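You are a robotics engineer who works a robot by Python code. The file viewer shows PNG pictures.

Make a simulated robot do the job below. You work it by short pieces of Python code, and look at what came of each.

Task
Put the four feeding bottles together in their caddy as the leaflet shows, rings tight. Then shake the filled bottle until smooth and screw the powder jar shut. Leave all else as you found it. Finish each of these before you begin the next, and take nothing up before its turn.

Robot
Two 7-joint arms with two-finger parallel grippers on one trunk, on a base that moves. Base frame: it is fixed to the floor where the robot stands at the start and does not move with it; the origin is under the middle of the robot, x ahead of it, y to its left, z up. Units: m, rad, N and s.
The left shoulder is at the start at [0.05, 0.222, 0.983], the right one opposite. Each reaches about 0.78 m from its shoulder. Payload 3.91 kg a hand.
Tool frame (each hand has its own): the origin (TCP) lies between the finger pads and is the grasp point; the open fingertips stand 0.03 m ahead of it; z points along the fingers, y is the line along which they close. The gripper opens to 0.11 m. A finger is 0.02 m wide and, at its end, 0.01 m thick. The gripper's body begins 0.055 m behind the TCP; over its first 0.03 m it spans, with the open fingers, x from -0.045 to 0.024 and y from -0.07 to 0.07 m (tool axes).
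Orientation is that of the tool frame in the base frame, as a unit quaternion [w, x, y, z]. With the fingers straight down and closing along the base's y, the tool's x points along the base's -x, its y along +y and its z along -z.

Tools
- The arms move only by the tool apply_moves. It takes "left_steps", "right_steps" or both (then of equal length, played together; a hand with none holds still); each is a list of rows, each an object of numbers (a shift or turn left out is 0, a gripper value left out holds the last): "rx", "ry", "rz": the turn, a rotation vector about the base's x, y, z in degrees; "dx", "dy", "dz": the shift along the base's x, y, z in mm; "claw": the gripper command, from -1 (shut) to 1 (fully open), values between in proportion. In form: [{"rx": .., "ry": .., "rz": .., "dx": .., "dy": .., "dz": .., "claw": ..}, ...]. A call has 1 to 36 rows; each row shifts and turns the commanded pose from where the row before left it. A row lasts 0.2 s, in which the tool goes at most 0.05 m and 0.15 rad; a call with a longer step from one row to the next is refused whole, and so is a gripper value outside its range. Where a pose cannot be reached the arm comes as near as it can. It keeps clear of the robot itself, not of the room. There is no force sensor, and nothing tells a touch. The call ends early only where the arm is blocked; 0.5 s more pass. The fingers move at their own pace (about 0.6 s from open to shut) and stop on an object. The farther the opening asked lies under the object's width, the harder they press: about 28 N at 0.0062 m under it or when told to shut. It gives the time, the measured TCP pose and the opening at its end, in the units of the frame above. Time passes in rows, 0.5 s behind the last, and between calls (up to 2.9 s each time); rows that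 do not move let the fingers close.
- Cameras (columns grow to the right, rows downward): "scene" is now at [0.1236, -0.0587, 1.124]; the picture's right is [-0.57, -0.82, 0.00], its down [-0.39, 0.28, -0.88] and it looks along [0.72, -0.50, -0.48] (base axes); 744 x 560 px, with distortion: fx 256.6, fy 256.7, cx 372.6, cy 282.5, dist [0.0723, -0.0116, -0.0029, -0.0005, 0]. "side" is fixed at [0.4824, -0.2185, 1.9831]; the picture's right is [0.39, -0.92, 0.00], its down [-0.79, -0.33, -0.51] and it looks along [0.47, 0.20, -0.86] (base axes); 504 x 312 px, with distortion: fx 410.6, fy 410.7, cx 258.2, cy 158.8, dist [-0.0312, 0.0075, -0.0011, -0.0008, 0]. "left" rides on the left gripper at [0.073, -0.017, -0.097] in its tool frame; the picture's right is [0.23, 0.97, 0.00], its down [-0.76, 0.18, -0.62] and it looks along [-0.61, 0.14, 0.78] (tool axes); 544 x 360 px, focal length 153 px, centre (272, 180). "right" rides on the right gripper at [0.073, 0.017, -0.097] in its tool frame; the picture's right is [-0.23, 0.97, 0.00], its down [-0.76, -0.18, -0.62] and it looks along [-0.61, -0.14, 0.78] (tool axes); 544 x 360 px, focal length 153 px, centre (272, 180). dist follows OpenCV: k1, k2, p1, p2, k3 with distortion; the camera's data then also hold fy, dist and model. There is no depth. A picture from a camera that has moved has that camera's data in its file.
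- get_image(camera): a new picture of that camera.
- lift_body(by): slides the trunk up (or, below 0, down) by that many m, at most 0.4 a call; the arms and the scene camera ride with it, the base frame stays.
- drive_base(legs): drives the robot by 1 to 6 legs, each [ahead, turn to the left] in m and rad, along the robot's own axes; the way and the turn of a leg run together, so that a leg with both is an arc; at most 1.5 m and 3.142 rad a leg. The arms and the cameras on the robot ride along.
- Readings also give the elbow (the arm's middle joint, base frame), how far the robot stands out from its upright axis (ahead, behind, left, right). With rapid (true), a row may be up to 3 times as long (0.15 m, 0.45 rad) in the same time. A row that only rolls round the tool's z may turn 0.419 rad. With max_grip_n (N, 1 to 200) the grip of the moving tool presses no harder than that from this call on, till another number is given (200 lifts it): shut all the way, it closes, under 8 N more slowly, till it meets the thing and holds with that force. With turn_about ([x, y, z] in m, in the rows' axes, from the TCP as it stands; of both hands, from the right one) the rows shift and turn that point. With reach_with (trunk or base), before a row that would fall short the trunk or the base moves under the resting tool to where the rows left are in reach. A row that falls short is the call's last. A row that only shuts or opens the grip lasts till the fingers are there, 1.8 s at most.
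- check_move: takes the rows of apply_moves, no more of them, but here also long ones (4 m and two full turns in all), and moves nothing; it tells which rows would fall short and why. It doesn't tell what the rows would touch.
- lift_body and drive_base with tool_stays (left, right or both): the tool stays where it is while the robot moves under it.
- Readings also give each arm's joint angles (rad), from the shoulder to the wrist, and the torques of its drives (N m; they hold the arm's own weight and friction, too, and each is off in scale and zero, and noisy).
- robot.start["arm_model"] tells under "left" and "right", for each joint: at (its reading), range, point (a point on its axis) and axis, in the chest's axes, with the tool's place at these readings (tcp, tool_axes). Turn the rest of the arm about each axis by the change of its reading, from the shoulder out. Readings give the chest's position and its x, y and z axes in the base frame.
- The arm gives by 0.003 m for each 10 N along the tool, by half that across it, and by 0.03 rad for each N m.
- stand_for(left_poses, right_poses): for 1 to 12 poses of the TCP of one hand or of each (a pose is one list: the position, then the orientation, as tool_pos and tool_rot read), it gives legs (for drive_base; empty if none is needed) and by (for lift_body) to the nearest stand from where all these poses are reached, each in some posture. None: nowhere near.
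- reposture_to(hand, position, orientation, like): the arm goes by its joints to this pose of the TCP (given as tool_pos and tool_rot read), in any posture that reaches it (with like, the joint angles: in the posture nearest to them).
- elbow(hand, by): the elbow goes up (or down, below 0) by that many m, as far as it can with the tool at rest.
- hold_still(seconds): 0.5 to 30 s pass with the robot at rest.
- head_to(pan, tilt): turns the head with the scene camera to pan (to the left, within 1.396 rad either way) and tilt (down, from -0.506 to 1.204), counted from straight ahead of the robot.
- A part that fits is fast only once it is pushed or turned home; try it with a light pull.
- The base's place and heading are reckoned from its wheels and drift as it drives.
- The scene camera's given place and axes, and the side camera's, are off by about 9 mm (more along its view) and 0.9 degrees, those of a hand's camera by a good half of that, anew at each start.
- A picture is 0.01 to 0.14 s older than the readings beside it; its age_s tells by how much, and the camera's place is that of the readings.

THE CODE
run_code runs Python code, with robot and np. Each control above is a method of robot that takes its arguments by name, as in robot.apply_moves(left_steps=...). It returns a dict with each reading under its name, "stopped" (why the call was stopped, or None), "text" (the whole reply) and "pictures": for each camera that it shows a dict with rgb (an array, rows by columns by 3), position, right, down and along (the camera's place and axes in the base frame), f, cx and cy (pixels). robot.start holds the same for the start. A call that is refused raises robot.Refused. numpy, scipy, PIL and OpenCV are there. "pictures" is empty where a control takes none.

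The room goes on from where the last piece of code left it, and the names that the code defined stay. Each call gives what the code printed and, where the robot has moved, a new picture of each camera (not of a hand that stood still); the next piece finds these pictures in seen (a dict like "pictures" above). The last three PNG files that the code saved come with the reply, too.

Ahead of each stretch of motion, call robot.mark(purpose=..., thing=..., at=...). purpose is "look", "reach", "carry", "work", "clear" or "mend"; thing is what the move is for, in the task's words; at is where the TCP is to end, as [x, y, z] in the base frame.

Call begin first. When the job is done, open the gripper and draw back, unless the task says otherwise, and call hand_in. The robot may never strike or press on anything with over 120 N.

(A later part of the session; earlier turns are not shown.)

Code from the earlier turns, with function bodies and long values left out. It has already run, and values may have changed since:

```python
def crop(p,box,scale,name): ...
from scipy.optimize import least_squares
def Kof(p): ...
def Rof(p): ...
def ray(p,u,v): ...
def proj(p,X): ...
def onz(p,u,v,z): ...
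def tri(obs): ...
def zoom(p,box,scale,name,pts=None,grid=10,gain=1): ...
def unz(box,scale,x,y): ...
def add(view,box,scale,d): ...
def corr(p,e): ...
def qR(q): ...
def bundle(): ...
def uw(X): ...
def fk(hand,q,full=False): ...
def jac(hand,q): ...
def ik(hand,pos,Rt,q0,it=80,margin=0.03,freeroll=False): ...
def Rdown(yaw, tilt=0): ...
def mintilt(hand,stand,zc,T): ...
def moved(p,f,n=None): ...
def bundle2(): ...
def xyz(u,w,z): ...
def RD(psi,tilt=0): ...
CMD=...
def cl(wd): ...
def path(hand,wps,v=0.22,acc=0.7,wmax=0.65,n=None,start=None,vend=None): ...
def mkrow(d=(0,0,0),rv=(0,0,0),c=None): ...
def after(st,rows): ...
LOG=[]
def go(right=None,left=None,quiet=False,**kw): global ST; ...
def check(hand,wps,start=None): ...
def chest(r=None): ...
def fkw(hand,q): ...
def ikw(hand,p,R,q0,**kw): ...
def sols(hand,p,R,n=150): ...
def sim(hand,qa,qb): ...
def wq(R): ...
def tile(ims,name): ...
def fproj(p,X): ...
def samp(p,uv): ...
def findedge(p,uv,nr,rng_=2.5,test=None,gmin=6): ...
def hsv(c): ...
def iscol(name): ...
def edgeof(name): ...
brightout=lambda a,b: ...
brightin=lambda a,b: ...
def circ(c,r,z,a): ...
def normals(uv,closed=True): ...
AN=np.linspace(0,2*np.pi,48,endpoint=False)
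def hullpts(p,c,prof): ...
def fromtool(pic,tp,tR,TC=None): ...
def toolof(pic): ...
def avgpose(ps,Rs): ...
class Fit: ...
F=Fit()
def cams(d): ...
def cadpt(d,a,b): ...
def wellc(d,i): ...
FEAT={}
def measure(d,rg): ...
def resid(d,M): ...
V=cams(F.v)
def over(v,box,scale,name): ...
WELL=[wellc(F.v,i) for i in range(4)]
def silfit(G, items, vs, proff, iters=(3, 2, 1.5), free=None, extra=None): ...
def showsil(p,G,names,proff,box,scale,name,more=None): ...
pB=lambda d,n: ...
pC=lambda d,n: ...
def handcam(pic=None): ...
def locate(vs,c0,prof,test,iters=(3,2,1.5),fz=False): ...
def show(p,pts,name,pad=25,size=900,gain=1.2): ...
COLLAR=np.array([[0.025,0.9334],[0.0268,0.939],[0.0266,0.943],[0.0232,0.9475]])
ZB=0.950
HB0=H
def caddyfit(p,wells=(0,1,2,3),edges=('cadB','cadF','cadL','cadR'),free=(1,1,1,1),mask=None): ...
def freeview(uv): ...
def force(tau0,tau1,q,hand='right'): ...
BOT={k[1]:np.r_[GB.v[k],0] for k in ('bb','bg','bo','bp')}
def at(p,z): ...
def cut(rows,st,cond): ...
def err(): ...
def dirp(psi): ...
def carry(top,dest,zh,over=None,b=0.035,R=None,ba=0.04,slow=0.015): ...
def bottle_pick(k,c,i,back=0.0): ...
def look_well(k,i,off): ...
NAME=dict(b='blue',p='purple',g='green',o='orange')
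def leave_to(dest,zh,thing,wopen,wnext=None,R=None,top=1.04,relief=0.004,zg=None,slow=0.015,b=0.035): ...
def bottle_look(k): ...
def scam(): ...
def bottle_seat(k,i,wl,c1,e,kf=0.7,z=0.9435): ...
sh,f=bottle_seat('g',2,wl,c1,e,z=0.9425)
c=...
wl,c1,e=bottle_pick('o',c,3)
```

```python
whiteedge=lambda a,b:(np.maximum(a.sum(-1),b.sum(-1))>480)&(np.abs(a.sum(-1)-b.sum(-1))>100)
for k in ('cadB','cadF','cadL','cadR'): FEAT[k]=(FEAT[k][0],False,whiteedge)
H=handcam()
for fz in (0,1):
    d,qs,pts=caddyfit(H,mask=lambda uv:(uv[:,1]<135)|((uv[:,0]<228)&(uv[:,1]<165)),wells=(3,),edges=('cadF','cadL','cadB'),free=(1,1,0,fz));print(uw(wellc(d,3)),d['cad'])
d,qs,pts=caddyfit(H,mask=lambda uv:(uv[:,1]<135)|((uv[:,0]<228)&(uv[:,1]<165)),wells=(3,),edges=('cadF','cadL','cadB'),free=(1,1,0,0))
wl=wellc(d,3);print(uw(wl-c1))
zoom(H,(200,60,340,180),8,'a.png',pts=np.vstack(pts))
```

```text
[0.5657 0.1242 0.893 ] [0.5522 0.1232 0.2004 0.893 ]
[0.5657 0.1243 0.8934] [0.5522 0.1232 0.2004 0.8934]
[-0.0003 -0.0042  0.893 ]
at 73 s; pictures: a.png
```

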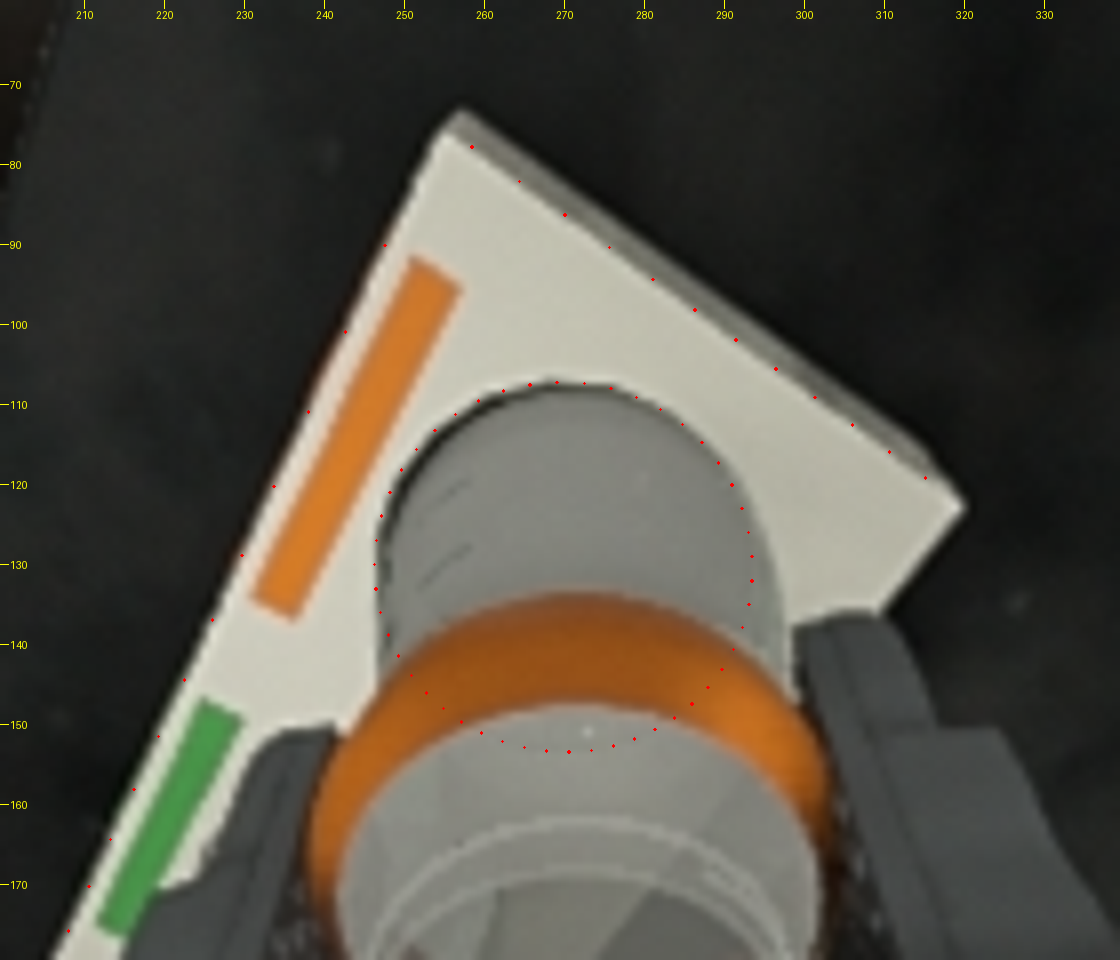

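```python
p=CMD['right'][0]+at(wl-c1+0.35*e,0)
r=go(path('right',[dict(p=at(p,CMD['right'][0][2]-0.002),b=0.001,v=0.02),dict(p=at(p,0.943))],v=0.06))
H=handcam()
d,qs,pts=caddyfit(H,mask=lambda uv:(uv[:,1]<135)|((uv[:,0]<220)&(uv[:,1]<165)),wells=(3,),edges=('cadF','cadL','cadB'),free=(1,1,0,1));dz=CMD['right'][0][2]-ZB
c1,pt,n=locate([H],CMD['right'][0],COLLAR+[0,dz],edgeof('o'),iters=(3,2,1.5),fz=True)
print('gap',uw(wellc(d,3)-c1)[:2],d['cad'],c1[2],force(LOG[-2][8],LOG[-1][8],LOG[-1][7]))
zoom(H,(200,60,340,210),6,'a.png',pts=np.vstack(pts+pt))
# vent and holder shape from earlier pictures
p=V['S1'];zoom(p,(585,235,630,290),18,'b.png',pts=np.vstack([fproj(p,circ(F.v['v4'],r_,z_,AN)) for r_,z_ in ((0.0183,0.9525),(0.008,0.962),(0.013,0.943),(0.0045,0.925),(0.008,0.915))]))
p=V['S8'];zoom(p,(408,220,440,270),18,'c.png',pts=np.vstack([fproj(p,circ(F.v['v1'],r_,z_,AN)) for r_,z_ in ((0.0183,0.9525),(0.008,0.962),(0.013,0.943),(0.0045,0.925),(0.008,0.915))]))
```

```text
right t 74.5 uwz [0.5636 0.1285 0.9489] err mm [-1.   2.2  5.9] deg [-0.   -0.   -0.03] width 0.0493 q [1.67, 0.033, -1.77, 1.384, -1.435, 1.398, -0.653] tau [9.2, 0.44, 2.24, -0.83, -0.12, -0.44, -0.05] chest z 1.159
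gap [0.0001 0.0003] [0.5525 0.1238 0.2004 0.8865] -0.002030401065514116 [  0.1809  -0.2634 -12.9371]
at 75 s; pictures: scene, right, side, a.png, b.png, c.png
```

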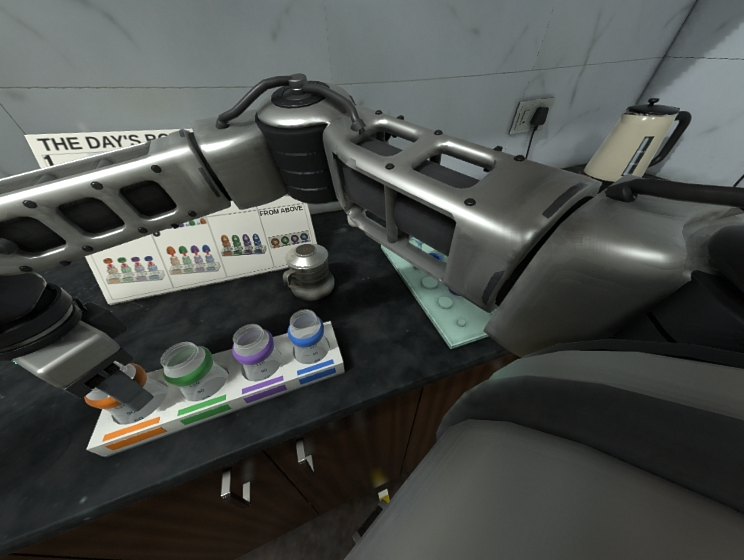

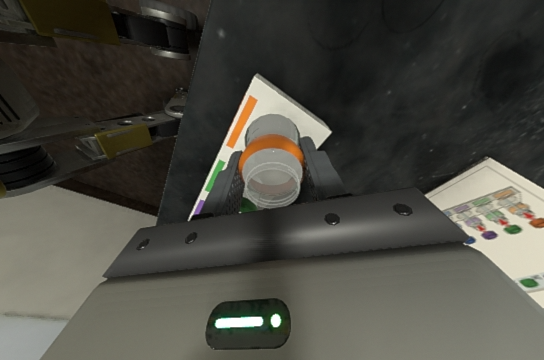

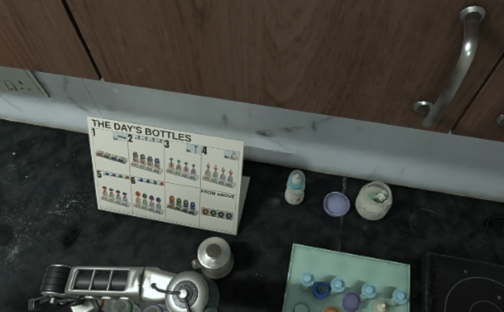

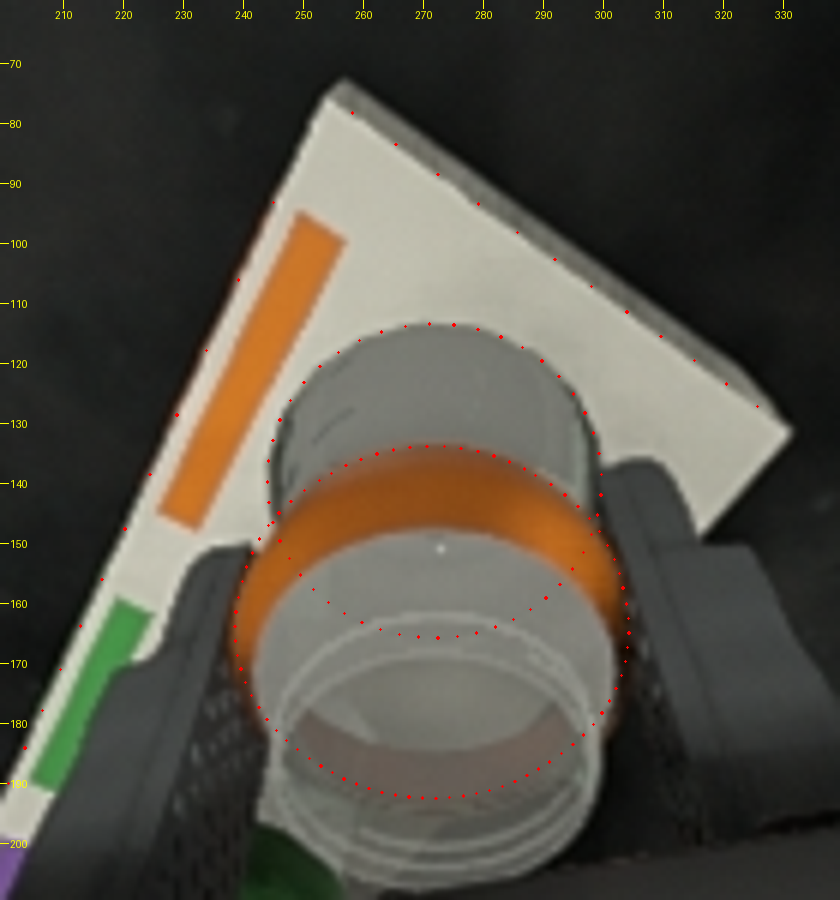

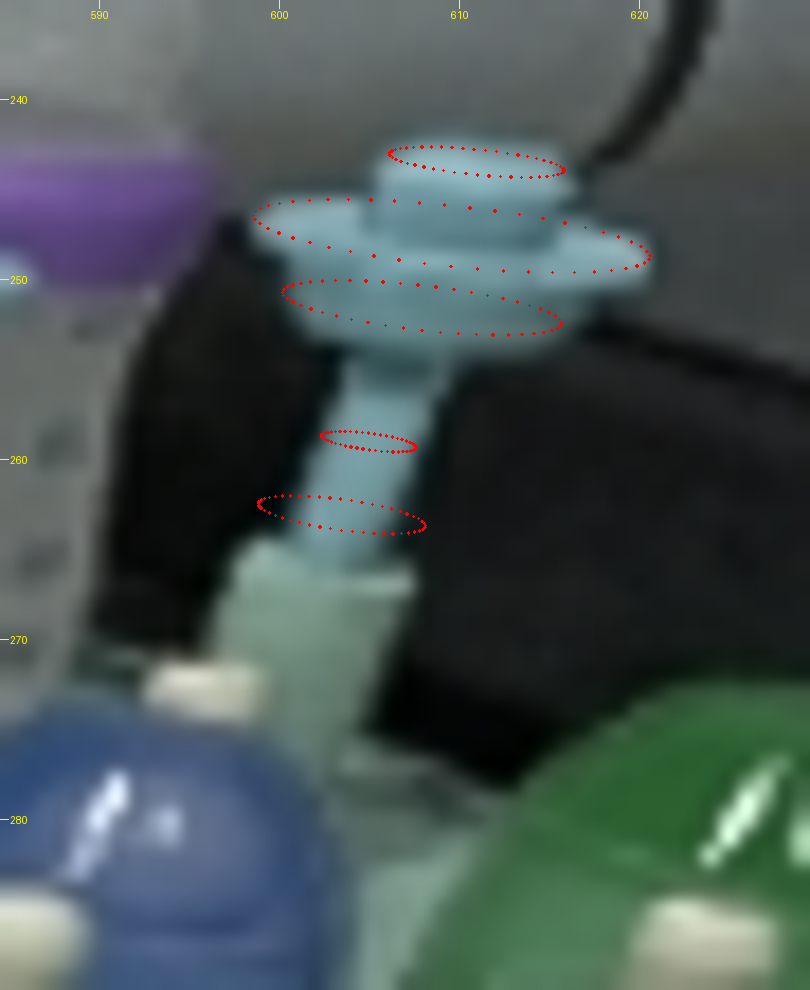

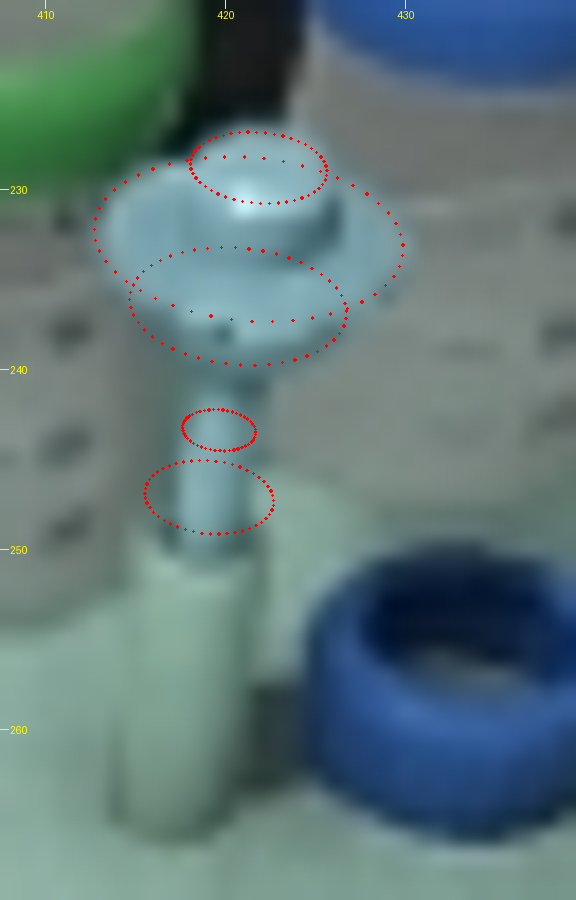

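```python
VENT=[at(F.v['v%d'%i],0) for i in (1,2,3,4)]
print(check('right',[dict(p=at(CMD['right'][0],1.04)),dict(p=at(VENT[3],1.04)),dict(p=at(VENT[3],0.98)),dict(p=at(VENT[3],1.11)),dict(p=at(WELL[3],1.115)),dict(p=at(WELL[3],0.99))]))
r=leave_to(VENT[0],1.0,'vent',0.074,wnext=0.034,zg=0.983)
H=handcam();e=err();S=scam()
def circfit(p,c0,circs,tests,fz=True,iters=(3,2,1.2),mask=None,zsig=0.003):
    G=Fit();G.add('o',np.array(c0)[:2]);G.add('dz',[0],[zsig] if fz else [1e-5]);ps=p if isinstance(p,list) else [p]
    for rg in iters:
        M=[]
        for p in ps:
          for (r_,z_),t in zip(circs,tests):
            uv=fproj(p,circ(G.v['o'],r_,z_+G.v['dz'][0],AN));nr=normals(uv);q,ok=findedge(p,uv,nr,rg,t)
            if mask is not None: ok&=mask(uv)
            M.append((p,r_,z_,q[ok],nr[ok],AN[ok]))
        G.solve(lambda d:[((fproj(p,circ(d['o'],r_,z_+d['dz'][0],a))-q)*nr).sum(1)/0.35 for p,r_,z_,q,nr,a in M if len(a)],loss='cauchy')
    return np.r_[G.v['o'],G.v['dz']],[fproj(ps[0],circ(G.v['o'],r_,z_+G.v['dz'][0],AN)) for r_,z_ in circs],[len(m[5]) for m in M]
def vent_look(i):
    H=handcam();e=err()
    c,pts,n=circfit(H,VENT[i]-e,[(0.0183,0.952)],[edgeof('v')]);print('vent',uw(c),'err',uw(e),'world',uw(c+e),n)
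    show(H,pts+[fproj(H,circ(c,0.008,0.9615+c[2],AN))],'a.png',pad=40,size=700);return c,e
c,e=vent_look(0)
d,qs,pts=caddyfit(S,wells=());print(d['cad'],F.v['cad'])
KEYS='bpgo';BP=[]
for i,k in enumerate(KEYS):
    cc_,pt,n=locate([S],wellc(d,i),COLLAR+[0,d['cad'][3]-0.893-0.001],edgeof(k));print(k,uw(cc_-wellc(d,i))[:2]);pts+=pt
    pts+=[fproj(S,circ(cc_,0.018,0.9675+d['cad'][3]-0.893,AN)),fproj(S,circ(cc_,0.0232,0.9465+d['cad'][3]-0.893,AN))];BP.append(WELL[i]+at(cc_-wellc(d,i),0))
zoom(S,(70,295,360,465),5,'b.png',pts=np.vstack(pts));S9=S;d9=d
```

```text
every row is in reach
right t 78.9 uwz [ 0.72   -0.3779  1.0008] err mm [-1.7  0.3  0.8] deg [-0.   -0.   -0.03] width 0.0346 q [1.801, 1.435, -1.723, 1.658, -1.534, 1.644, -1.759] tau [8.05, -1.52, 6.14, 0.02, 0.02, -0.06, 0.03] chest z 1.1563
vent [ 0.7228 -0.3788  0.0002] err [-0.0013  0.0002  0.0003] world [ 0.7216 -0.3787  0.0005] [46]
[0.5516 0.1276 0.201  0.8931] [0.5517 0.1274 0.2004 0.893 ]
b [-0.0001  0.0003]
p [-0.0015 -0.0017]
g [-0.0021  0.0014]
o [-0.0005  0.0002]
at 79 s; pictures: scene, right, side, a.png, b.png
```

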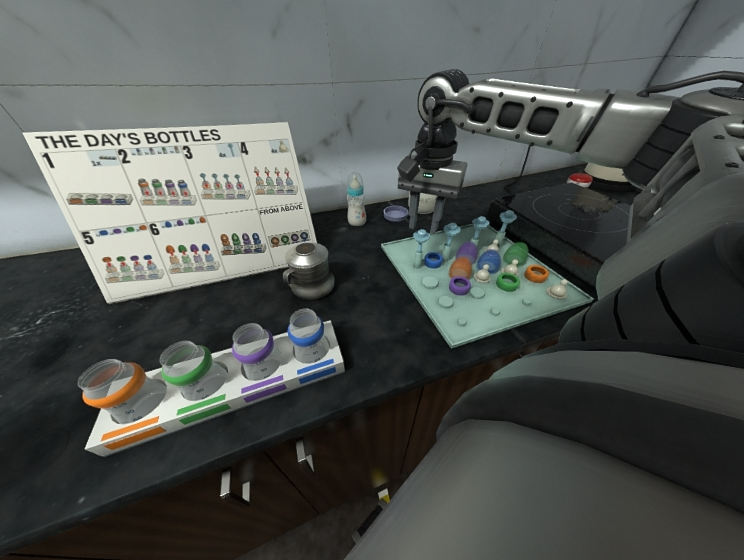

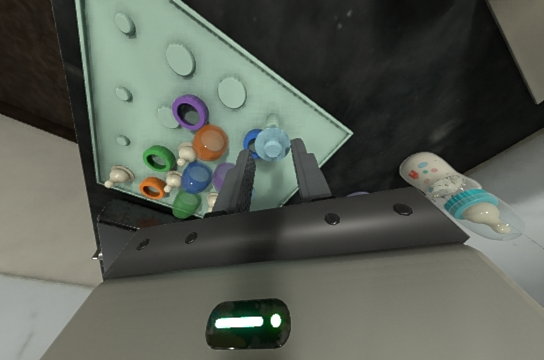

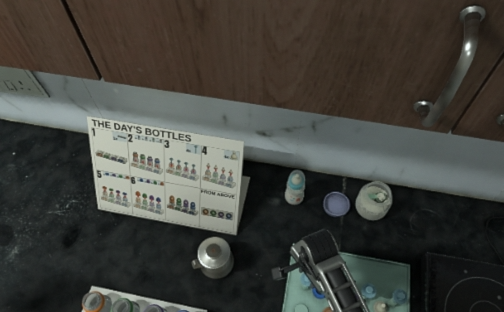

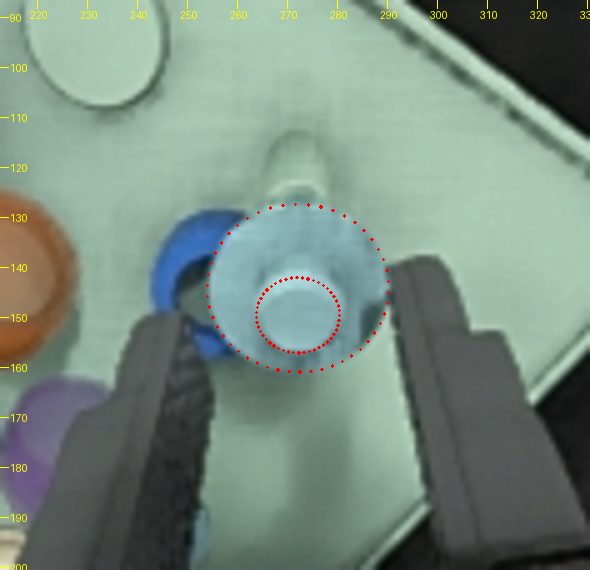

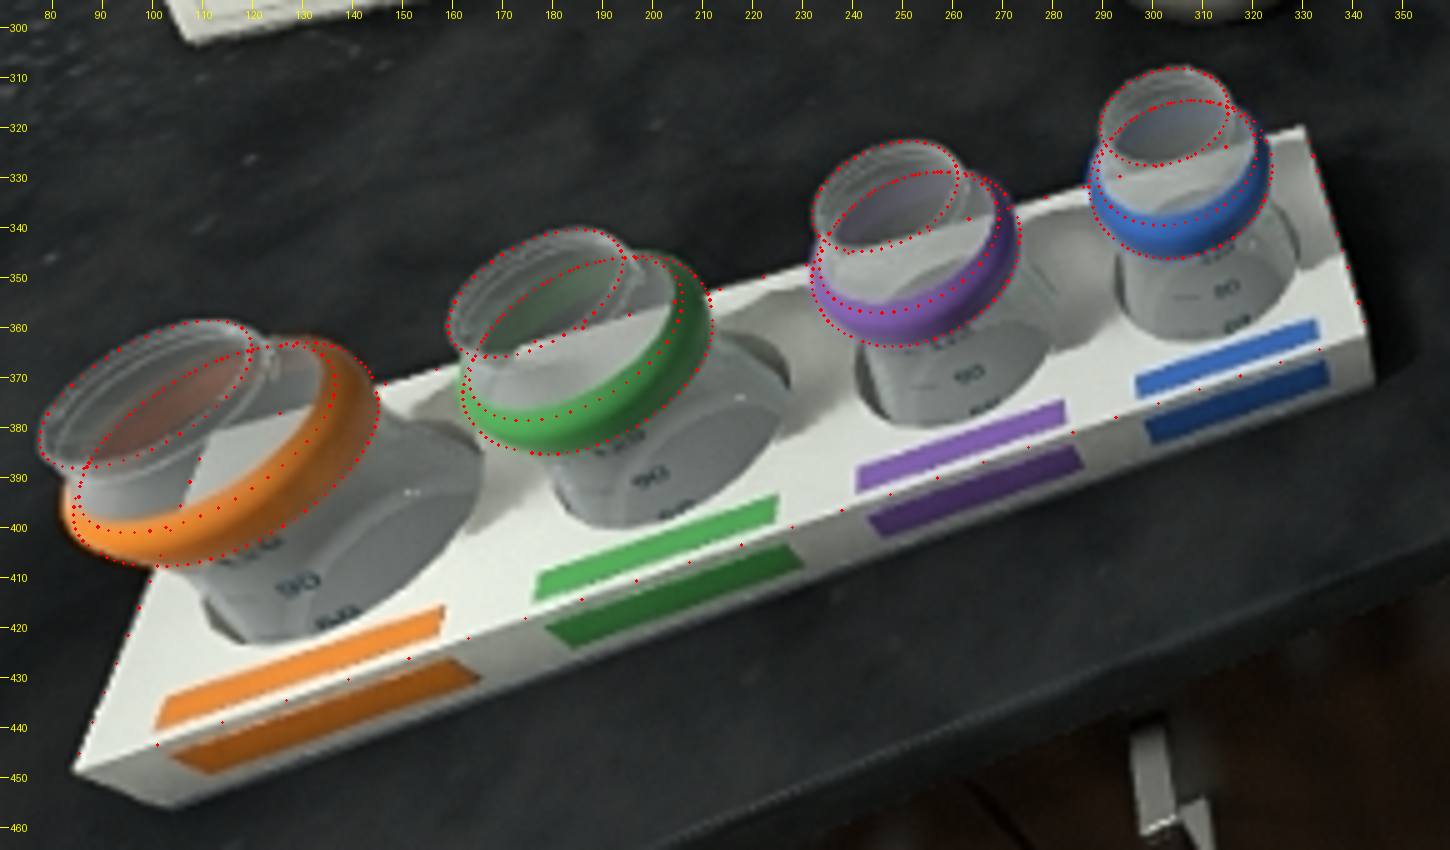

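```python
G=Fit()
items=[(S9,k,k,d9['cad'][3]-0.893-0.001) for k in KEYS]+[(V['R8'],'m_b','b',0),(V['R8'],'m_g','g',0),(V['R7'],'m_b','b',0),(V['R7'],'m_g','g',0),(V['S8'],'m_b','b',0),(V['S8'],'m_g','g',0),(HB0,'h','b',0.0003)]
for i,k in enumerate(KEYS): G.add(k,BP[i][:2])
G.add('m_b',BOT['b'][:2]);G.add('m_g',BOT['g'][:2]);G.add('h',BOT['b'][:2])
ZP=np.array([0.932,0.937,0.942,0.946]);G.add('R',[0.0248,0.0265,0.0266,0.0252]);G.add('in',[0.023,0.949]);G.add('lip',[0.018,0.968]);G.add('z0',[0.932])
R0_=G.v['R'].copy()
def prf(d): return np.vstack([np.c_[d['R'],np.r_[d['z0'],ZP[1:]]],[d['in']]])
for rg in (2.5,1.5,1.2):
    M=[];M2=[]
    for p,nm,k,dz in items:
        idx,a,uv=hullpts(p,G.v[nm],prf(G.v)+[0,dz]);nr=normals(uv);q,ok=findedge(p,uv,nr,rg,edgeof(k));M.append((p,nm,dz,idx[ok],a[ok],q[ok],nr[ok]))
        f=iscol(k)
        for key,test in (('in',lambda a,b:f(b)&~f(a)),('lip',lambda a,b:(b.sum(-1)<170)&(a.sum(-1)>b.sum(-1)+40))):
            uv=fproj(p,circ(G.v[nm],G.v[key][0],G.v[key][1]+dz,AN));nr=normals(uv);q,ok=findedge(p,uv,nr,rg if key=='in' else min(rg,1.5),test);M2.append((p,nm,dz,key,AN[ok],q[ok],nr[ok]))
    def fun(d):
        res=[]
        for p,nm,dz,idx,a,q,nr in M:
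            pr=prf(d)[idx];res.append(((fproj(p,np.c_[d[nm][0]+pr[:,0]*np.cos(a),d[nm][1]+pr[:,0]*np.sin(a),pr[:,1]+dz])-q)*nr).sum(1)/0.35)
        for p,nm,dz,key,a,q,nr in M2:
            if len(a): res.append(((fproj(p,circ(d[nm],d[key][0],d[key][1]+dz,a))-q)*nr).sum(1)/0.35)
        return res+[np.repeat((d['R']-R0_)/0.002,8),np.repeat((d['z0']-0.932)/0.004,8)]
    G.solve(fun,loss='soft_l1')
print(prf(G.v),G.v['lip'],[uw(at(G.v[k],0)-wellc(d9,i))[:2] for i,k in enumerate(KEYS)],uw(at(G.v['m_b'],0)),uw(at(G.v['h'],0)))
COLLAR=prf(G.v);CIN=G.v['in'].copy();LIP=G.v['lip'].copy()
BP=[WELL[i]+at(at(G.v[k],0)-wellc(d9,i),0) for i,k in enumerate(KEYS)]
pts=[]
for k in KEYS: pts+=[hullpts(S9,G.v[k],COLLAR+[0,-0.001])[2],fproj(S9,circ(G.v[k],CIN[0],CIN[1]-0.001,AN)),fproj(S9,circ(G.v[k],LIP[0],LIP[1]-0.001,AN))]
zoom(S9,(70,295,360,425),5,'b.png',pts=np.vstack(pts))
show(HB0,[hullpts(HB0,G.v['h'],COLLAR)[2],fproj(HB0,circ(G.v['h'],*CIN,AN)),fproj(HB0,circ(G.v['h'],*LIP,AN))],'a.png',pad=10,size=800)
```

```text
[[0.0253 0.9326]
 [0.026  0.937 ]
 [0.0268 0.942 ]
 [0.0263 0.946 ]
 [0.023  0.9507]] [0.0187 0.9675] [array([0.0007, 0.0002]), array([-0.0006, -0.0018]), array([-0.0012,  0.0018]), array([0.0002, 0.001 ])] [ 0.7924 -0.4548  0.    ] [ 0.7923 -0.4547  0.    ]
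at 79 s; pictures: b.png, a.png
```

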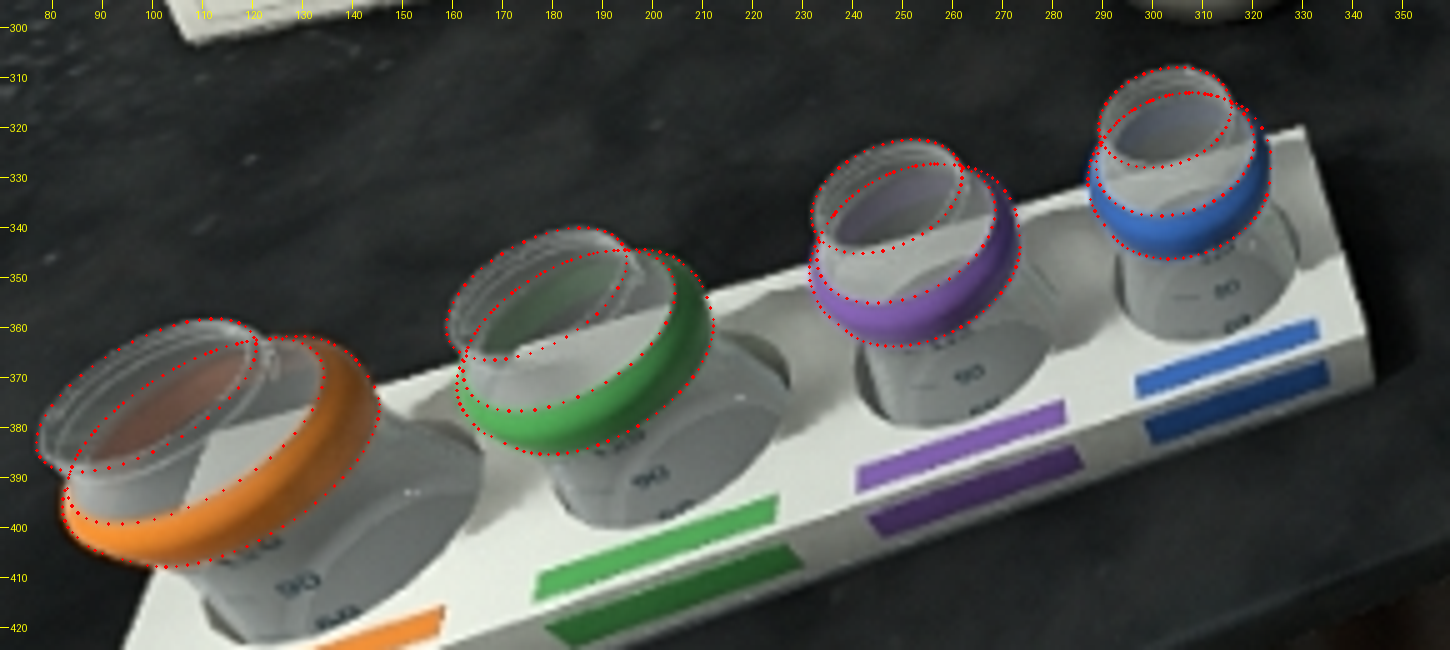

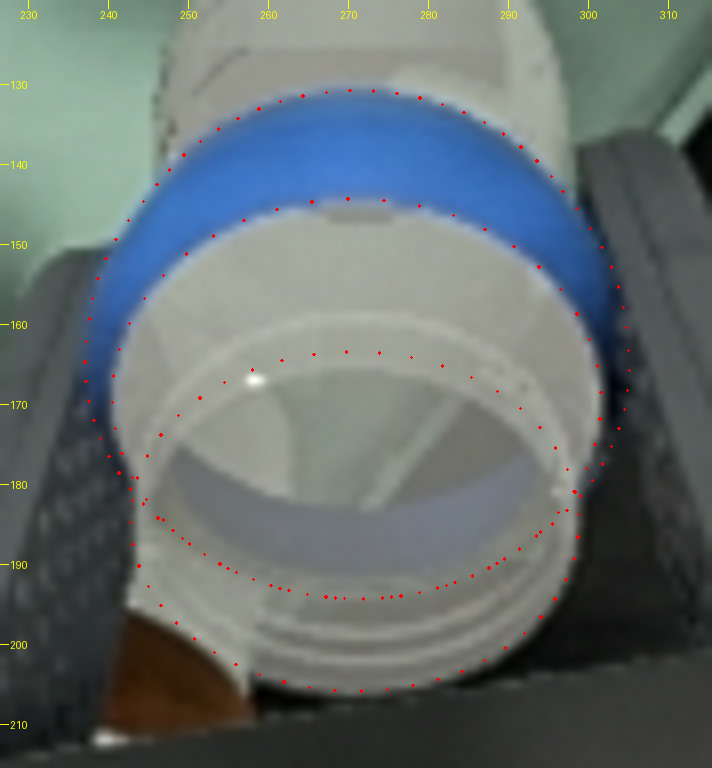

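```python
ZV=0.9835
def vent_grab(c,e):
    pg=at(c+0.5*e,ZV+c[2]*0.5)
    r=go(path('right',[dict(p=pg)],v=0.06)+[mkrow(c=-1)])
    H=handcam();e=err()
    c1,pts,n=circfit(H,c,[(0.0183,0.952)],[edgeof('v')],mask=lambda uv:uv[:,1]<150);off=c1+[0,0,0.952]-CMD['right'][0];print('in hand',uw(off),'err',uw(e),n)
    show(H,pts,'a.png',pad=30,size=700);return off,r['right_width']
off,wd=vent_grab(c,e)
```

```text
right t 80.2 uwz [ 0.7219 -0.3763  0.9831] err mm [-0.3  2.5 -0.5] deg [-0.05 -0.1  -0.03] width 0.0158 q [1.766, 1.433, -1.737, 1.656, -1.543, 1.595, -1.759] tau [8.17, -1.62, 6.02, -0.23, 0.06, 0.07, -0.02] chest z 1.1563
in hand [ 0.0034 -0.0061 -0.0478] err [-0.0001  0.0021 -0.0004] [16]
at 80 s; pictures: scene, right, side, a.png
```

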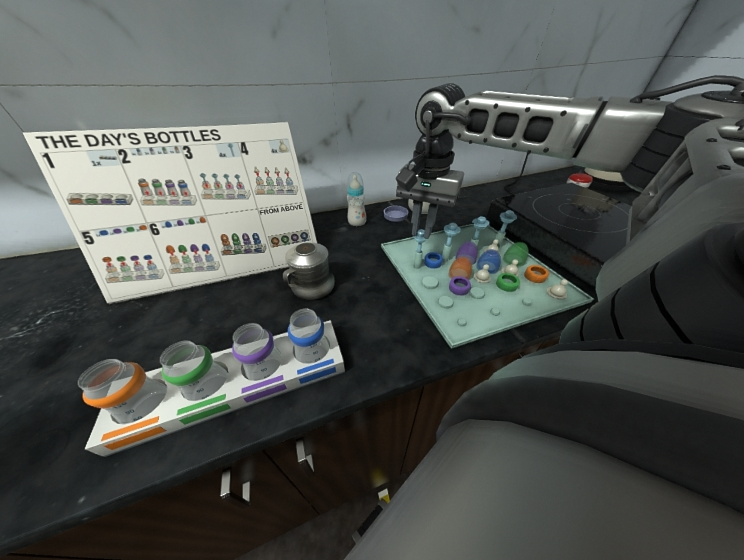

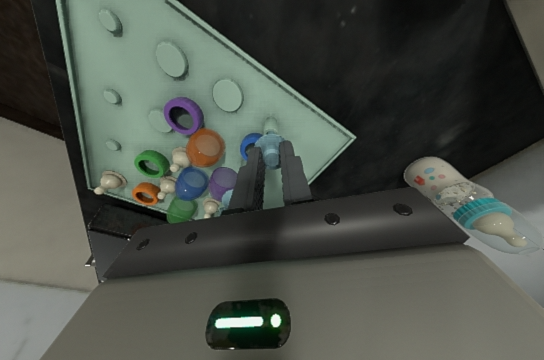

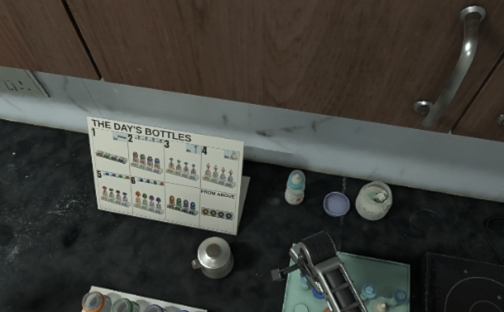

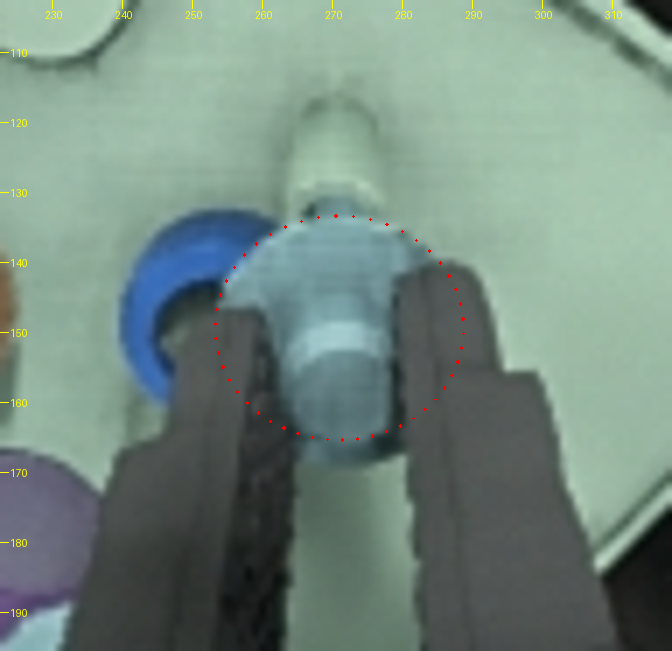

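```python
def _solve(s_,fun,free=None,loss='soft_l1'):
    ks=free or list(s_.v);ix=np.cumsum([0]+[len(s_.v[k]) for k in ks])
    def un(x):
        d=dict(s_.v);d.update({k:x[ix[i]:ix[i+1]] for i,k in enumerate(ks)});return d
    def f(x):
        d=un(x);return np.concatenate([np.ravel(a) for a in fun(d)]+[np.repeat(np.ravel((d[k]-m)/sg)/8,64) for k,(m,sg) in s_.prior.items() if k in ks])
    o=least_squares(f,np.concatenate([s_.v[k] for k in ks]),loss=loss,x_scale='jac',max_nfev=40)
    s_.v=un(o.x);return o
Fit.solve=_solve
def vent_inhand(H,zrel,c0=None):
    tp=CMD['right'][0]
    c1,pts,n=circfit(H,tp if c0 is None else c0,[(0.0183,tp[2]+zrel)],[edgeof('v')],mask=lambda uv:(uv[:,1]<144)|((uv[:,1]>163)&(np.abs(uv[:,0]-272)<7)),zsig=0.0007)
    return np.r_[c1[:2]-tp[:2],zrel+c1[2]],pts,n
H=handcam();off,pts,n=vent_inhand(H,0.952-CMD['right'][0][2]+0.0004);print(uw(off),n)
def neckfit(p,k,c0,dz0=-0.001,zsig=0.002,mask=None):
    G=Fit();G.add('o',np.array(c0)[:2]);G.add('dz',[dz0],[zsig]);f=iscol(k)
    for rg in (3.5,2,1.3):
        idx,a,uv=hullpts(p,G.v['o'],COLLAR+[0,G.v['dz'][0]]);nr=normals(uv);q,ok=findedge(p,uv,nr,rg,edgeof(k))
        uv2=fproj(p,circ(G.v['o'],CIN[0],CIN[1]+G.v['dz'][0],AN));n2=normals(uv2);q2,ok2=findedge(p,uv2,n2,rg,lambda a,b:f(b)&~f(a))
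        if mask is not None: ok&=mask(uv);ok2&=mask(uv2)
        pr=COLLAR[idx[ok]];a=a[ok]
        G.solve(lambda d:[((fproj(p,np.c_[d['o'][0]+pr[:,0]*np.cos(a),d['o'][1]+pr[:,0]*np.sin(a),pr[:,1]+d['dz'][0]])-q[ok])*nr[ok]).sum(1)/0.35,((fproj(p,circ(d['o'],CIN[0],CIN[1]+d['dz'][0],AN[ok2]))-q2[ok2])*n2[ok2]).sum(1)/0.35],loss='cauchy')
    return np.r_[G.v['o'],G.v['dz']],[uv,uv2],(ok.sum(),ok2.sum())
def vent_carry(i,off,top=1.108):
    robot.mark(purpose='carry',thing='vent for the '+NAME[KEYS[i]]+' bottle',at=at(BP[i],1.0).tolist())
    p0=CMD['right'][0];dest=BP[i]-at(off,0);zh=LIP[1]-0.001+0.0025+0.0125-off[2]
    r=go(path('right',[dict(p=at(p0,p0[2]+0.045),b=0,v=0.12),dict(p=at(p0,top),b=0.04),dict(p=at(dest,top+0.004),b=0.022),dict(p=at(dest,zh+0.02),b=0,v=0.15),dict(p=at(dest,zh),v=0.04)]))
    return vent_align(i,off)
def vent_align(i,off):
    H=handcam();e=err();k=KEYS[i]
    off2,pts,n=vent_inhand(H,off[2],CMD['right'][0]+off)
    cb,pb,nb=neckfit(H,k,BP[i]-e,-0.001-e[2],zsig=0.001)
    gap=at(cb-CMD['right'][0]-off2,0)
    print('in hand',uw(off2),n,'bottle',uw(cb),nb,'map',uw(BP[i]),'err',uw(e),'GAP',uw(gap)[:2])
    S=scam();tp=CMD['right'][0]+e+off2
    tile([show(H,pts+pb,'a.png',pad=15,size=700),show(S,[fproj(S,circ(tp,0.0183,tp[2],AN)),fproj(S,circ(BP[i],LIP[0],LIP[1]-0.001,AN))],'a.png',pad=18,size=700)],'a.png')
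    return gap,e,off2,cb
gap,e,off,cb=vent_carry(0,off)
```

```text
[ 0.0003 -0.0006 -0.0315] [14]
right t 84.1 uwz [ 0.5661 -0.097   1.0113] err mm [-0.   2.3 -1.6] deg [ 0.05 -0.16 -0.03] width 0.0157 q [1.866, 0.817, -1.737, 2.155, -1.377, 1.503, -0.667] tau [10.33, -0.23, 5.15, -0.88, -0.02, -0.05, 0.0] chest z 1.1567
in hand [ 0.0004 -0.0003 -0.0311] [18] bottle [ 0.567  -0.1033 -0.0008] (np.int64(44), np.int64(26)) map [ 0.5664 -0.0999  0.893 ] err [-0.0004  0.0027 -0.0007] GAP [ 0.0005 -0.0037]
at 84 s; pictures: scene, right, side, a.png
```

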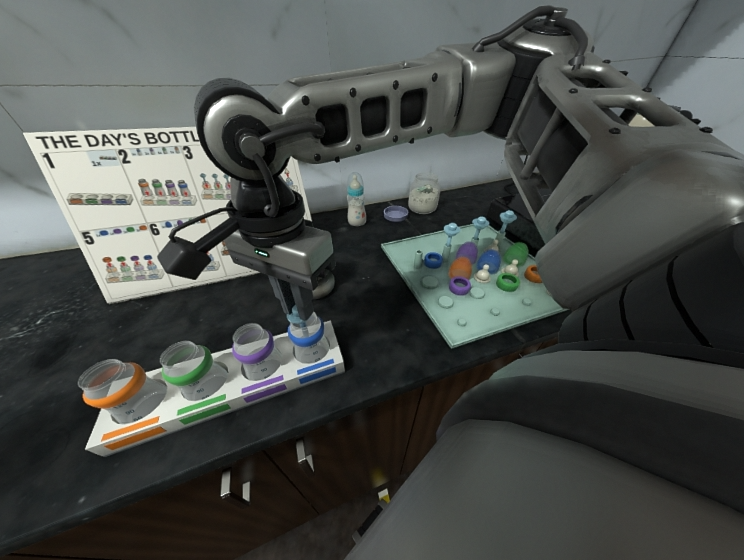

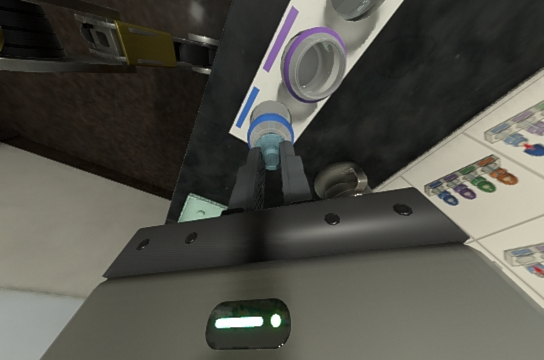

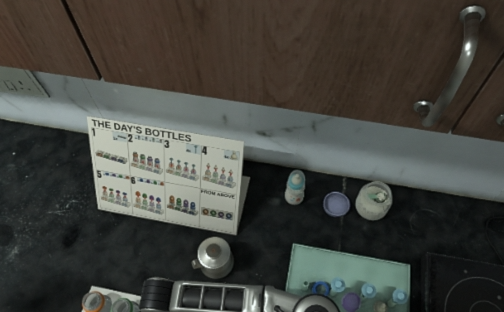

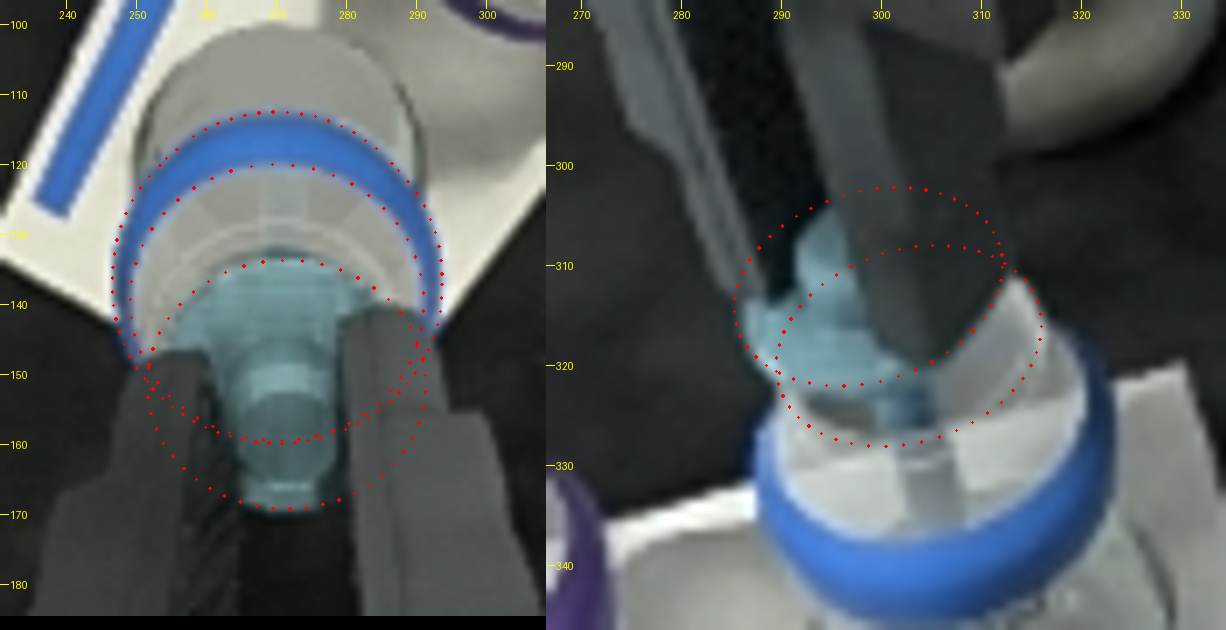

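```python
BIAS=xyz(-0.0003,0.0015,0)
CMD['right'][0]=CMD['right'][0]+BIAS;e=e-BIAS
def vent_seat(i,gap,e,off,push=0.005):
    k=KEYS[i];p=CMD['right'][0]+gap+0.4*at(e,0);zs=LIP[1]-0.001+0.0025-off[2]
    robot.mark(purpose='work',thing='vent for the '+NAME[k]+' bottle',at=at(p,zs).tolist())
    r=go(path('right',[dict(p=at(p,CMD['right'][0][2]-0.001),b=0.001,v=0.02),dict(p=at(p,zs-push))],v=0.035))
    H=handcam();e=err()
    off2,pts,n=vent_inhand(H,off[2],CMD['right'][0]+off)
    cb,pb,nb=neckfit(H,k,BP[i]-e,-0.001-e[2],zsig=0.001)
    f=force(LOG[-2][8],LOG[-1][8],LOG[-1][7]);hgt=CMD['right'][0][2]+off2[2]-(LIP[1]+cb[2])
    print('in hand',uw(off2),'err',uw(e),'GAP',uw(at(cb-CMD['right'][0]-off2,0))[:2],'flange top over lip',hgt,'force',f)
    S=scam();tp=CMD['right'][0]+e+off2
    tile([show(H,pts+pb,'b.png',pad=15,size=600),show(S,[fproj(S,circ(BP[i],0.0183,LIP[1]-0.001+0.0025,AN))],'b.png',pad=18,size=600)],'b.png')
    return hgt,f
hgt,f=vent_seat(0,gap,e,off)
```

```text
right t 85.2 uwz [ 0.5647 -0.1004  1.0008] err mm [-1.5  0.6  5.8] deg [ 0.19 -0.36  0.08] width 0.0157 q [1.84, 0.831, -1.751, 2.168, -1.417, 1.484, -0.668] tau [6.78, -0.43, 1.45, -0.34, 0.07, -0.02, -0.05] chest z 1.1571
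in hand [ 0.0008 -0.0009 -0.0313] err [-0.0002  0.0005  0.0058] GAP [-0.0004  0.0002] flange top over lip 0.0031465472288864094 force [  0.3767  -0.2065 -12.341 ]
at 85 s; pictures: scene, right, side, b.png
```

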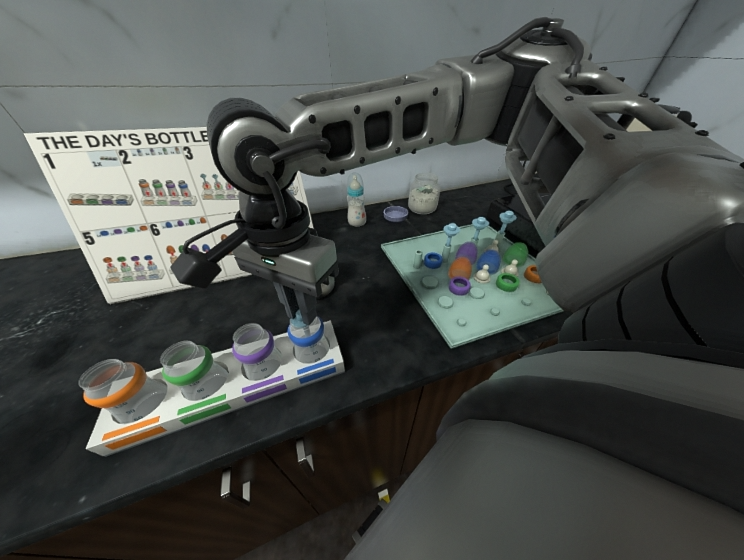

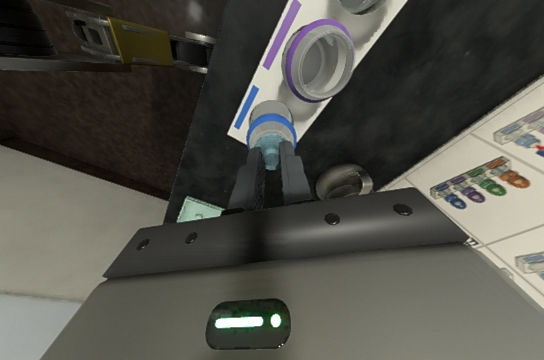

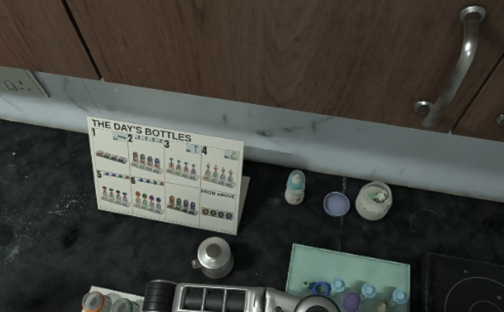

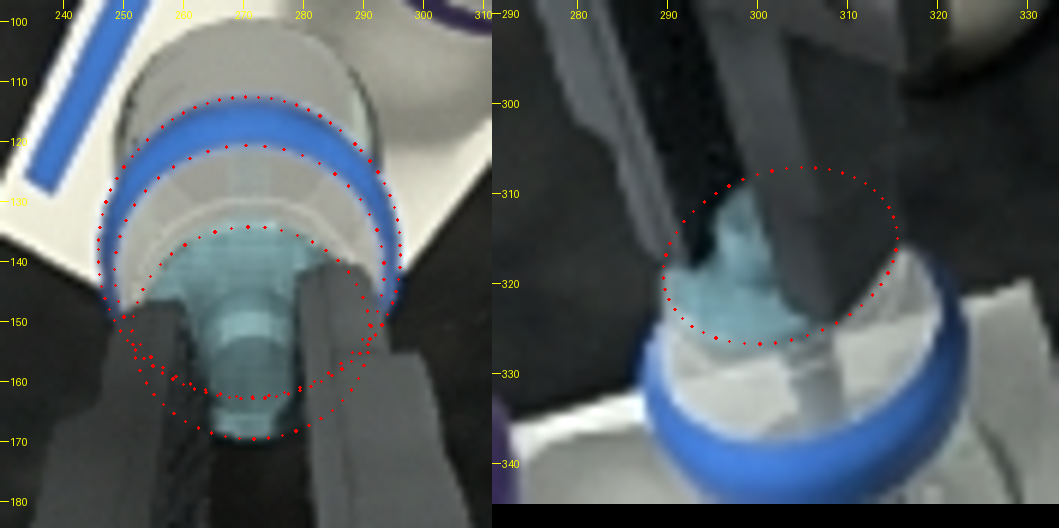

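```python
r=leave_to(VENT[1],1.0,'vent',0.034,top=1.04,relief=0.005,zg=ZV,b=0.02)
c,e=vent_look(1)
S=scam();zoom(S,(215,295,345,385),9,'c.png')
def vent_grab(c,e):
    pg=at(c+0.5*e,ZV+c[2]*0.5)
    r=go(path('right',[dict(p=pg)],v=0.06)+[mkrow(c=-1)])
    assert 0.012<r['right_width']<0.019 and not r['stopped']
    H=handcam();e=err();off,pts,n=vent_inhand(H,0.952-CMD['right'][0][2]-e[2]);print('in hand',uw(off),n,'err',uw(e))
    assert np.linalg.norm(off[:2])<0.004
    return off
assert np.linalg.norm((c+e-VENT[1])[:2])<0.003
off=vent_grab(c,e)
gap,e,off,cb=vent_carry(1,off,top=1.115)
```

```text
right t 88.7 uwz [ 0.7212 -0.455   0.9981] err mm [-0.6 -0.2 -1.9] deg [0.05 0.1  0.08] width 0.0336 q [1.758, 1.541, -1.667, 1.531, -1.567, 1.663, -1.991] tau [7.21, -1.41, 6.17, -0.24, 0.06, 0.1, -0.03] chest z 1.1596
vent [ 0.7241 -0.4553  0.001 ] err [-0.0008 -0.0002 -0.0013] world [ 0.7233 -0.4555 -0.0003] [40]
right t 90.0 uwz [ 0.723  -0.4562  0.9843] err mm [-0.7 -0.9  0.3] deg [0.05 0.1  0.08] width 0.0157 q [1.728, 1.536, -1.682, 1.52, -1.567, 1.618, -1.998] tau [6.03, -0.73, 5.34, 0.36, 0.08, 0.05, 0.01] chest z 1.1597
in hand [ 0.0001 -0.0009 -0.0334] [12] err [-0.0007 -0.0008  0.0013]
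right t 94.4 uwz [ 0.567  -0.0246  1.0133] err mm [ 1.8  0.2 -1.6] deg [0.05 0.1  0.08] width 0.0157 q [1.744, 0.567, -1.618, 1.958, -1.415, 1.557, -0.595] tau [12.24, 0.64, 5.86, -0.59, 0.02, -0.04, 0.01] chest z 1.1607
in hand [-0.0006 -0.0001 -0.0334] [19] bottle [ 0.5634 -0.0277 -0.0005] (np.int64(42), np.int64(24)) map [ 0.5652 -0.0257  0.893 ] err [ 0.0016  0.0008 -0.0008] GAP [-0.0011 -0.0027]
at 94 s; pictures: scene, right, side, c.png, a.png
```

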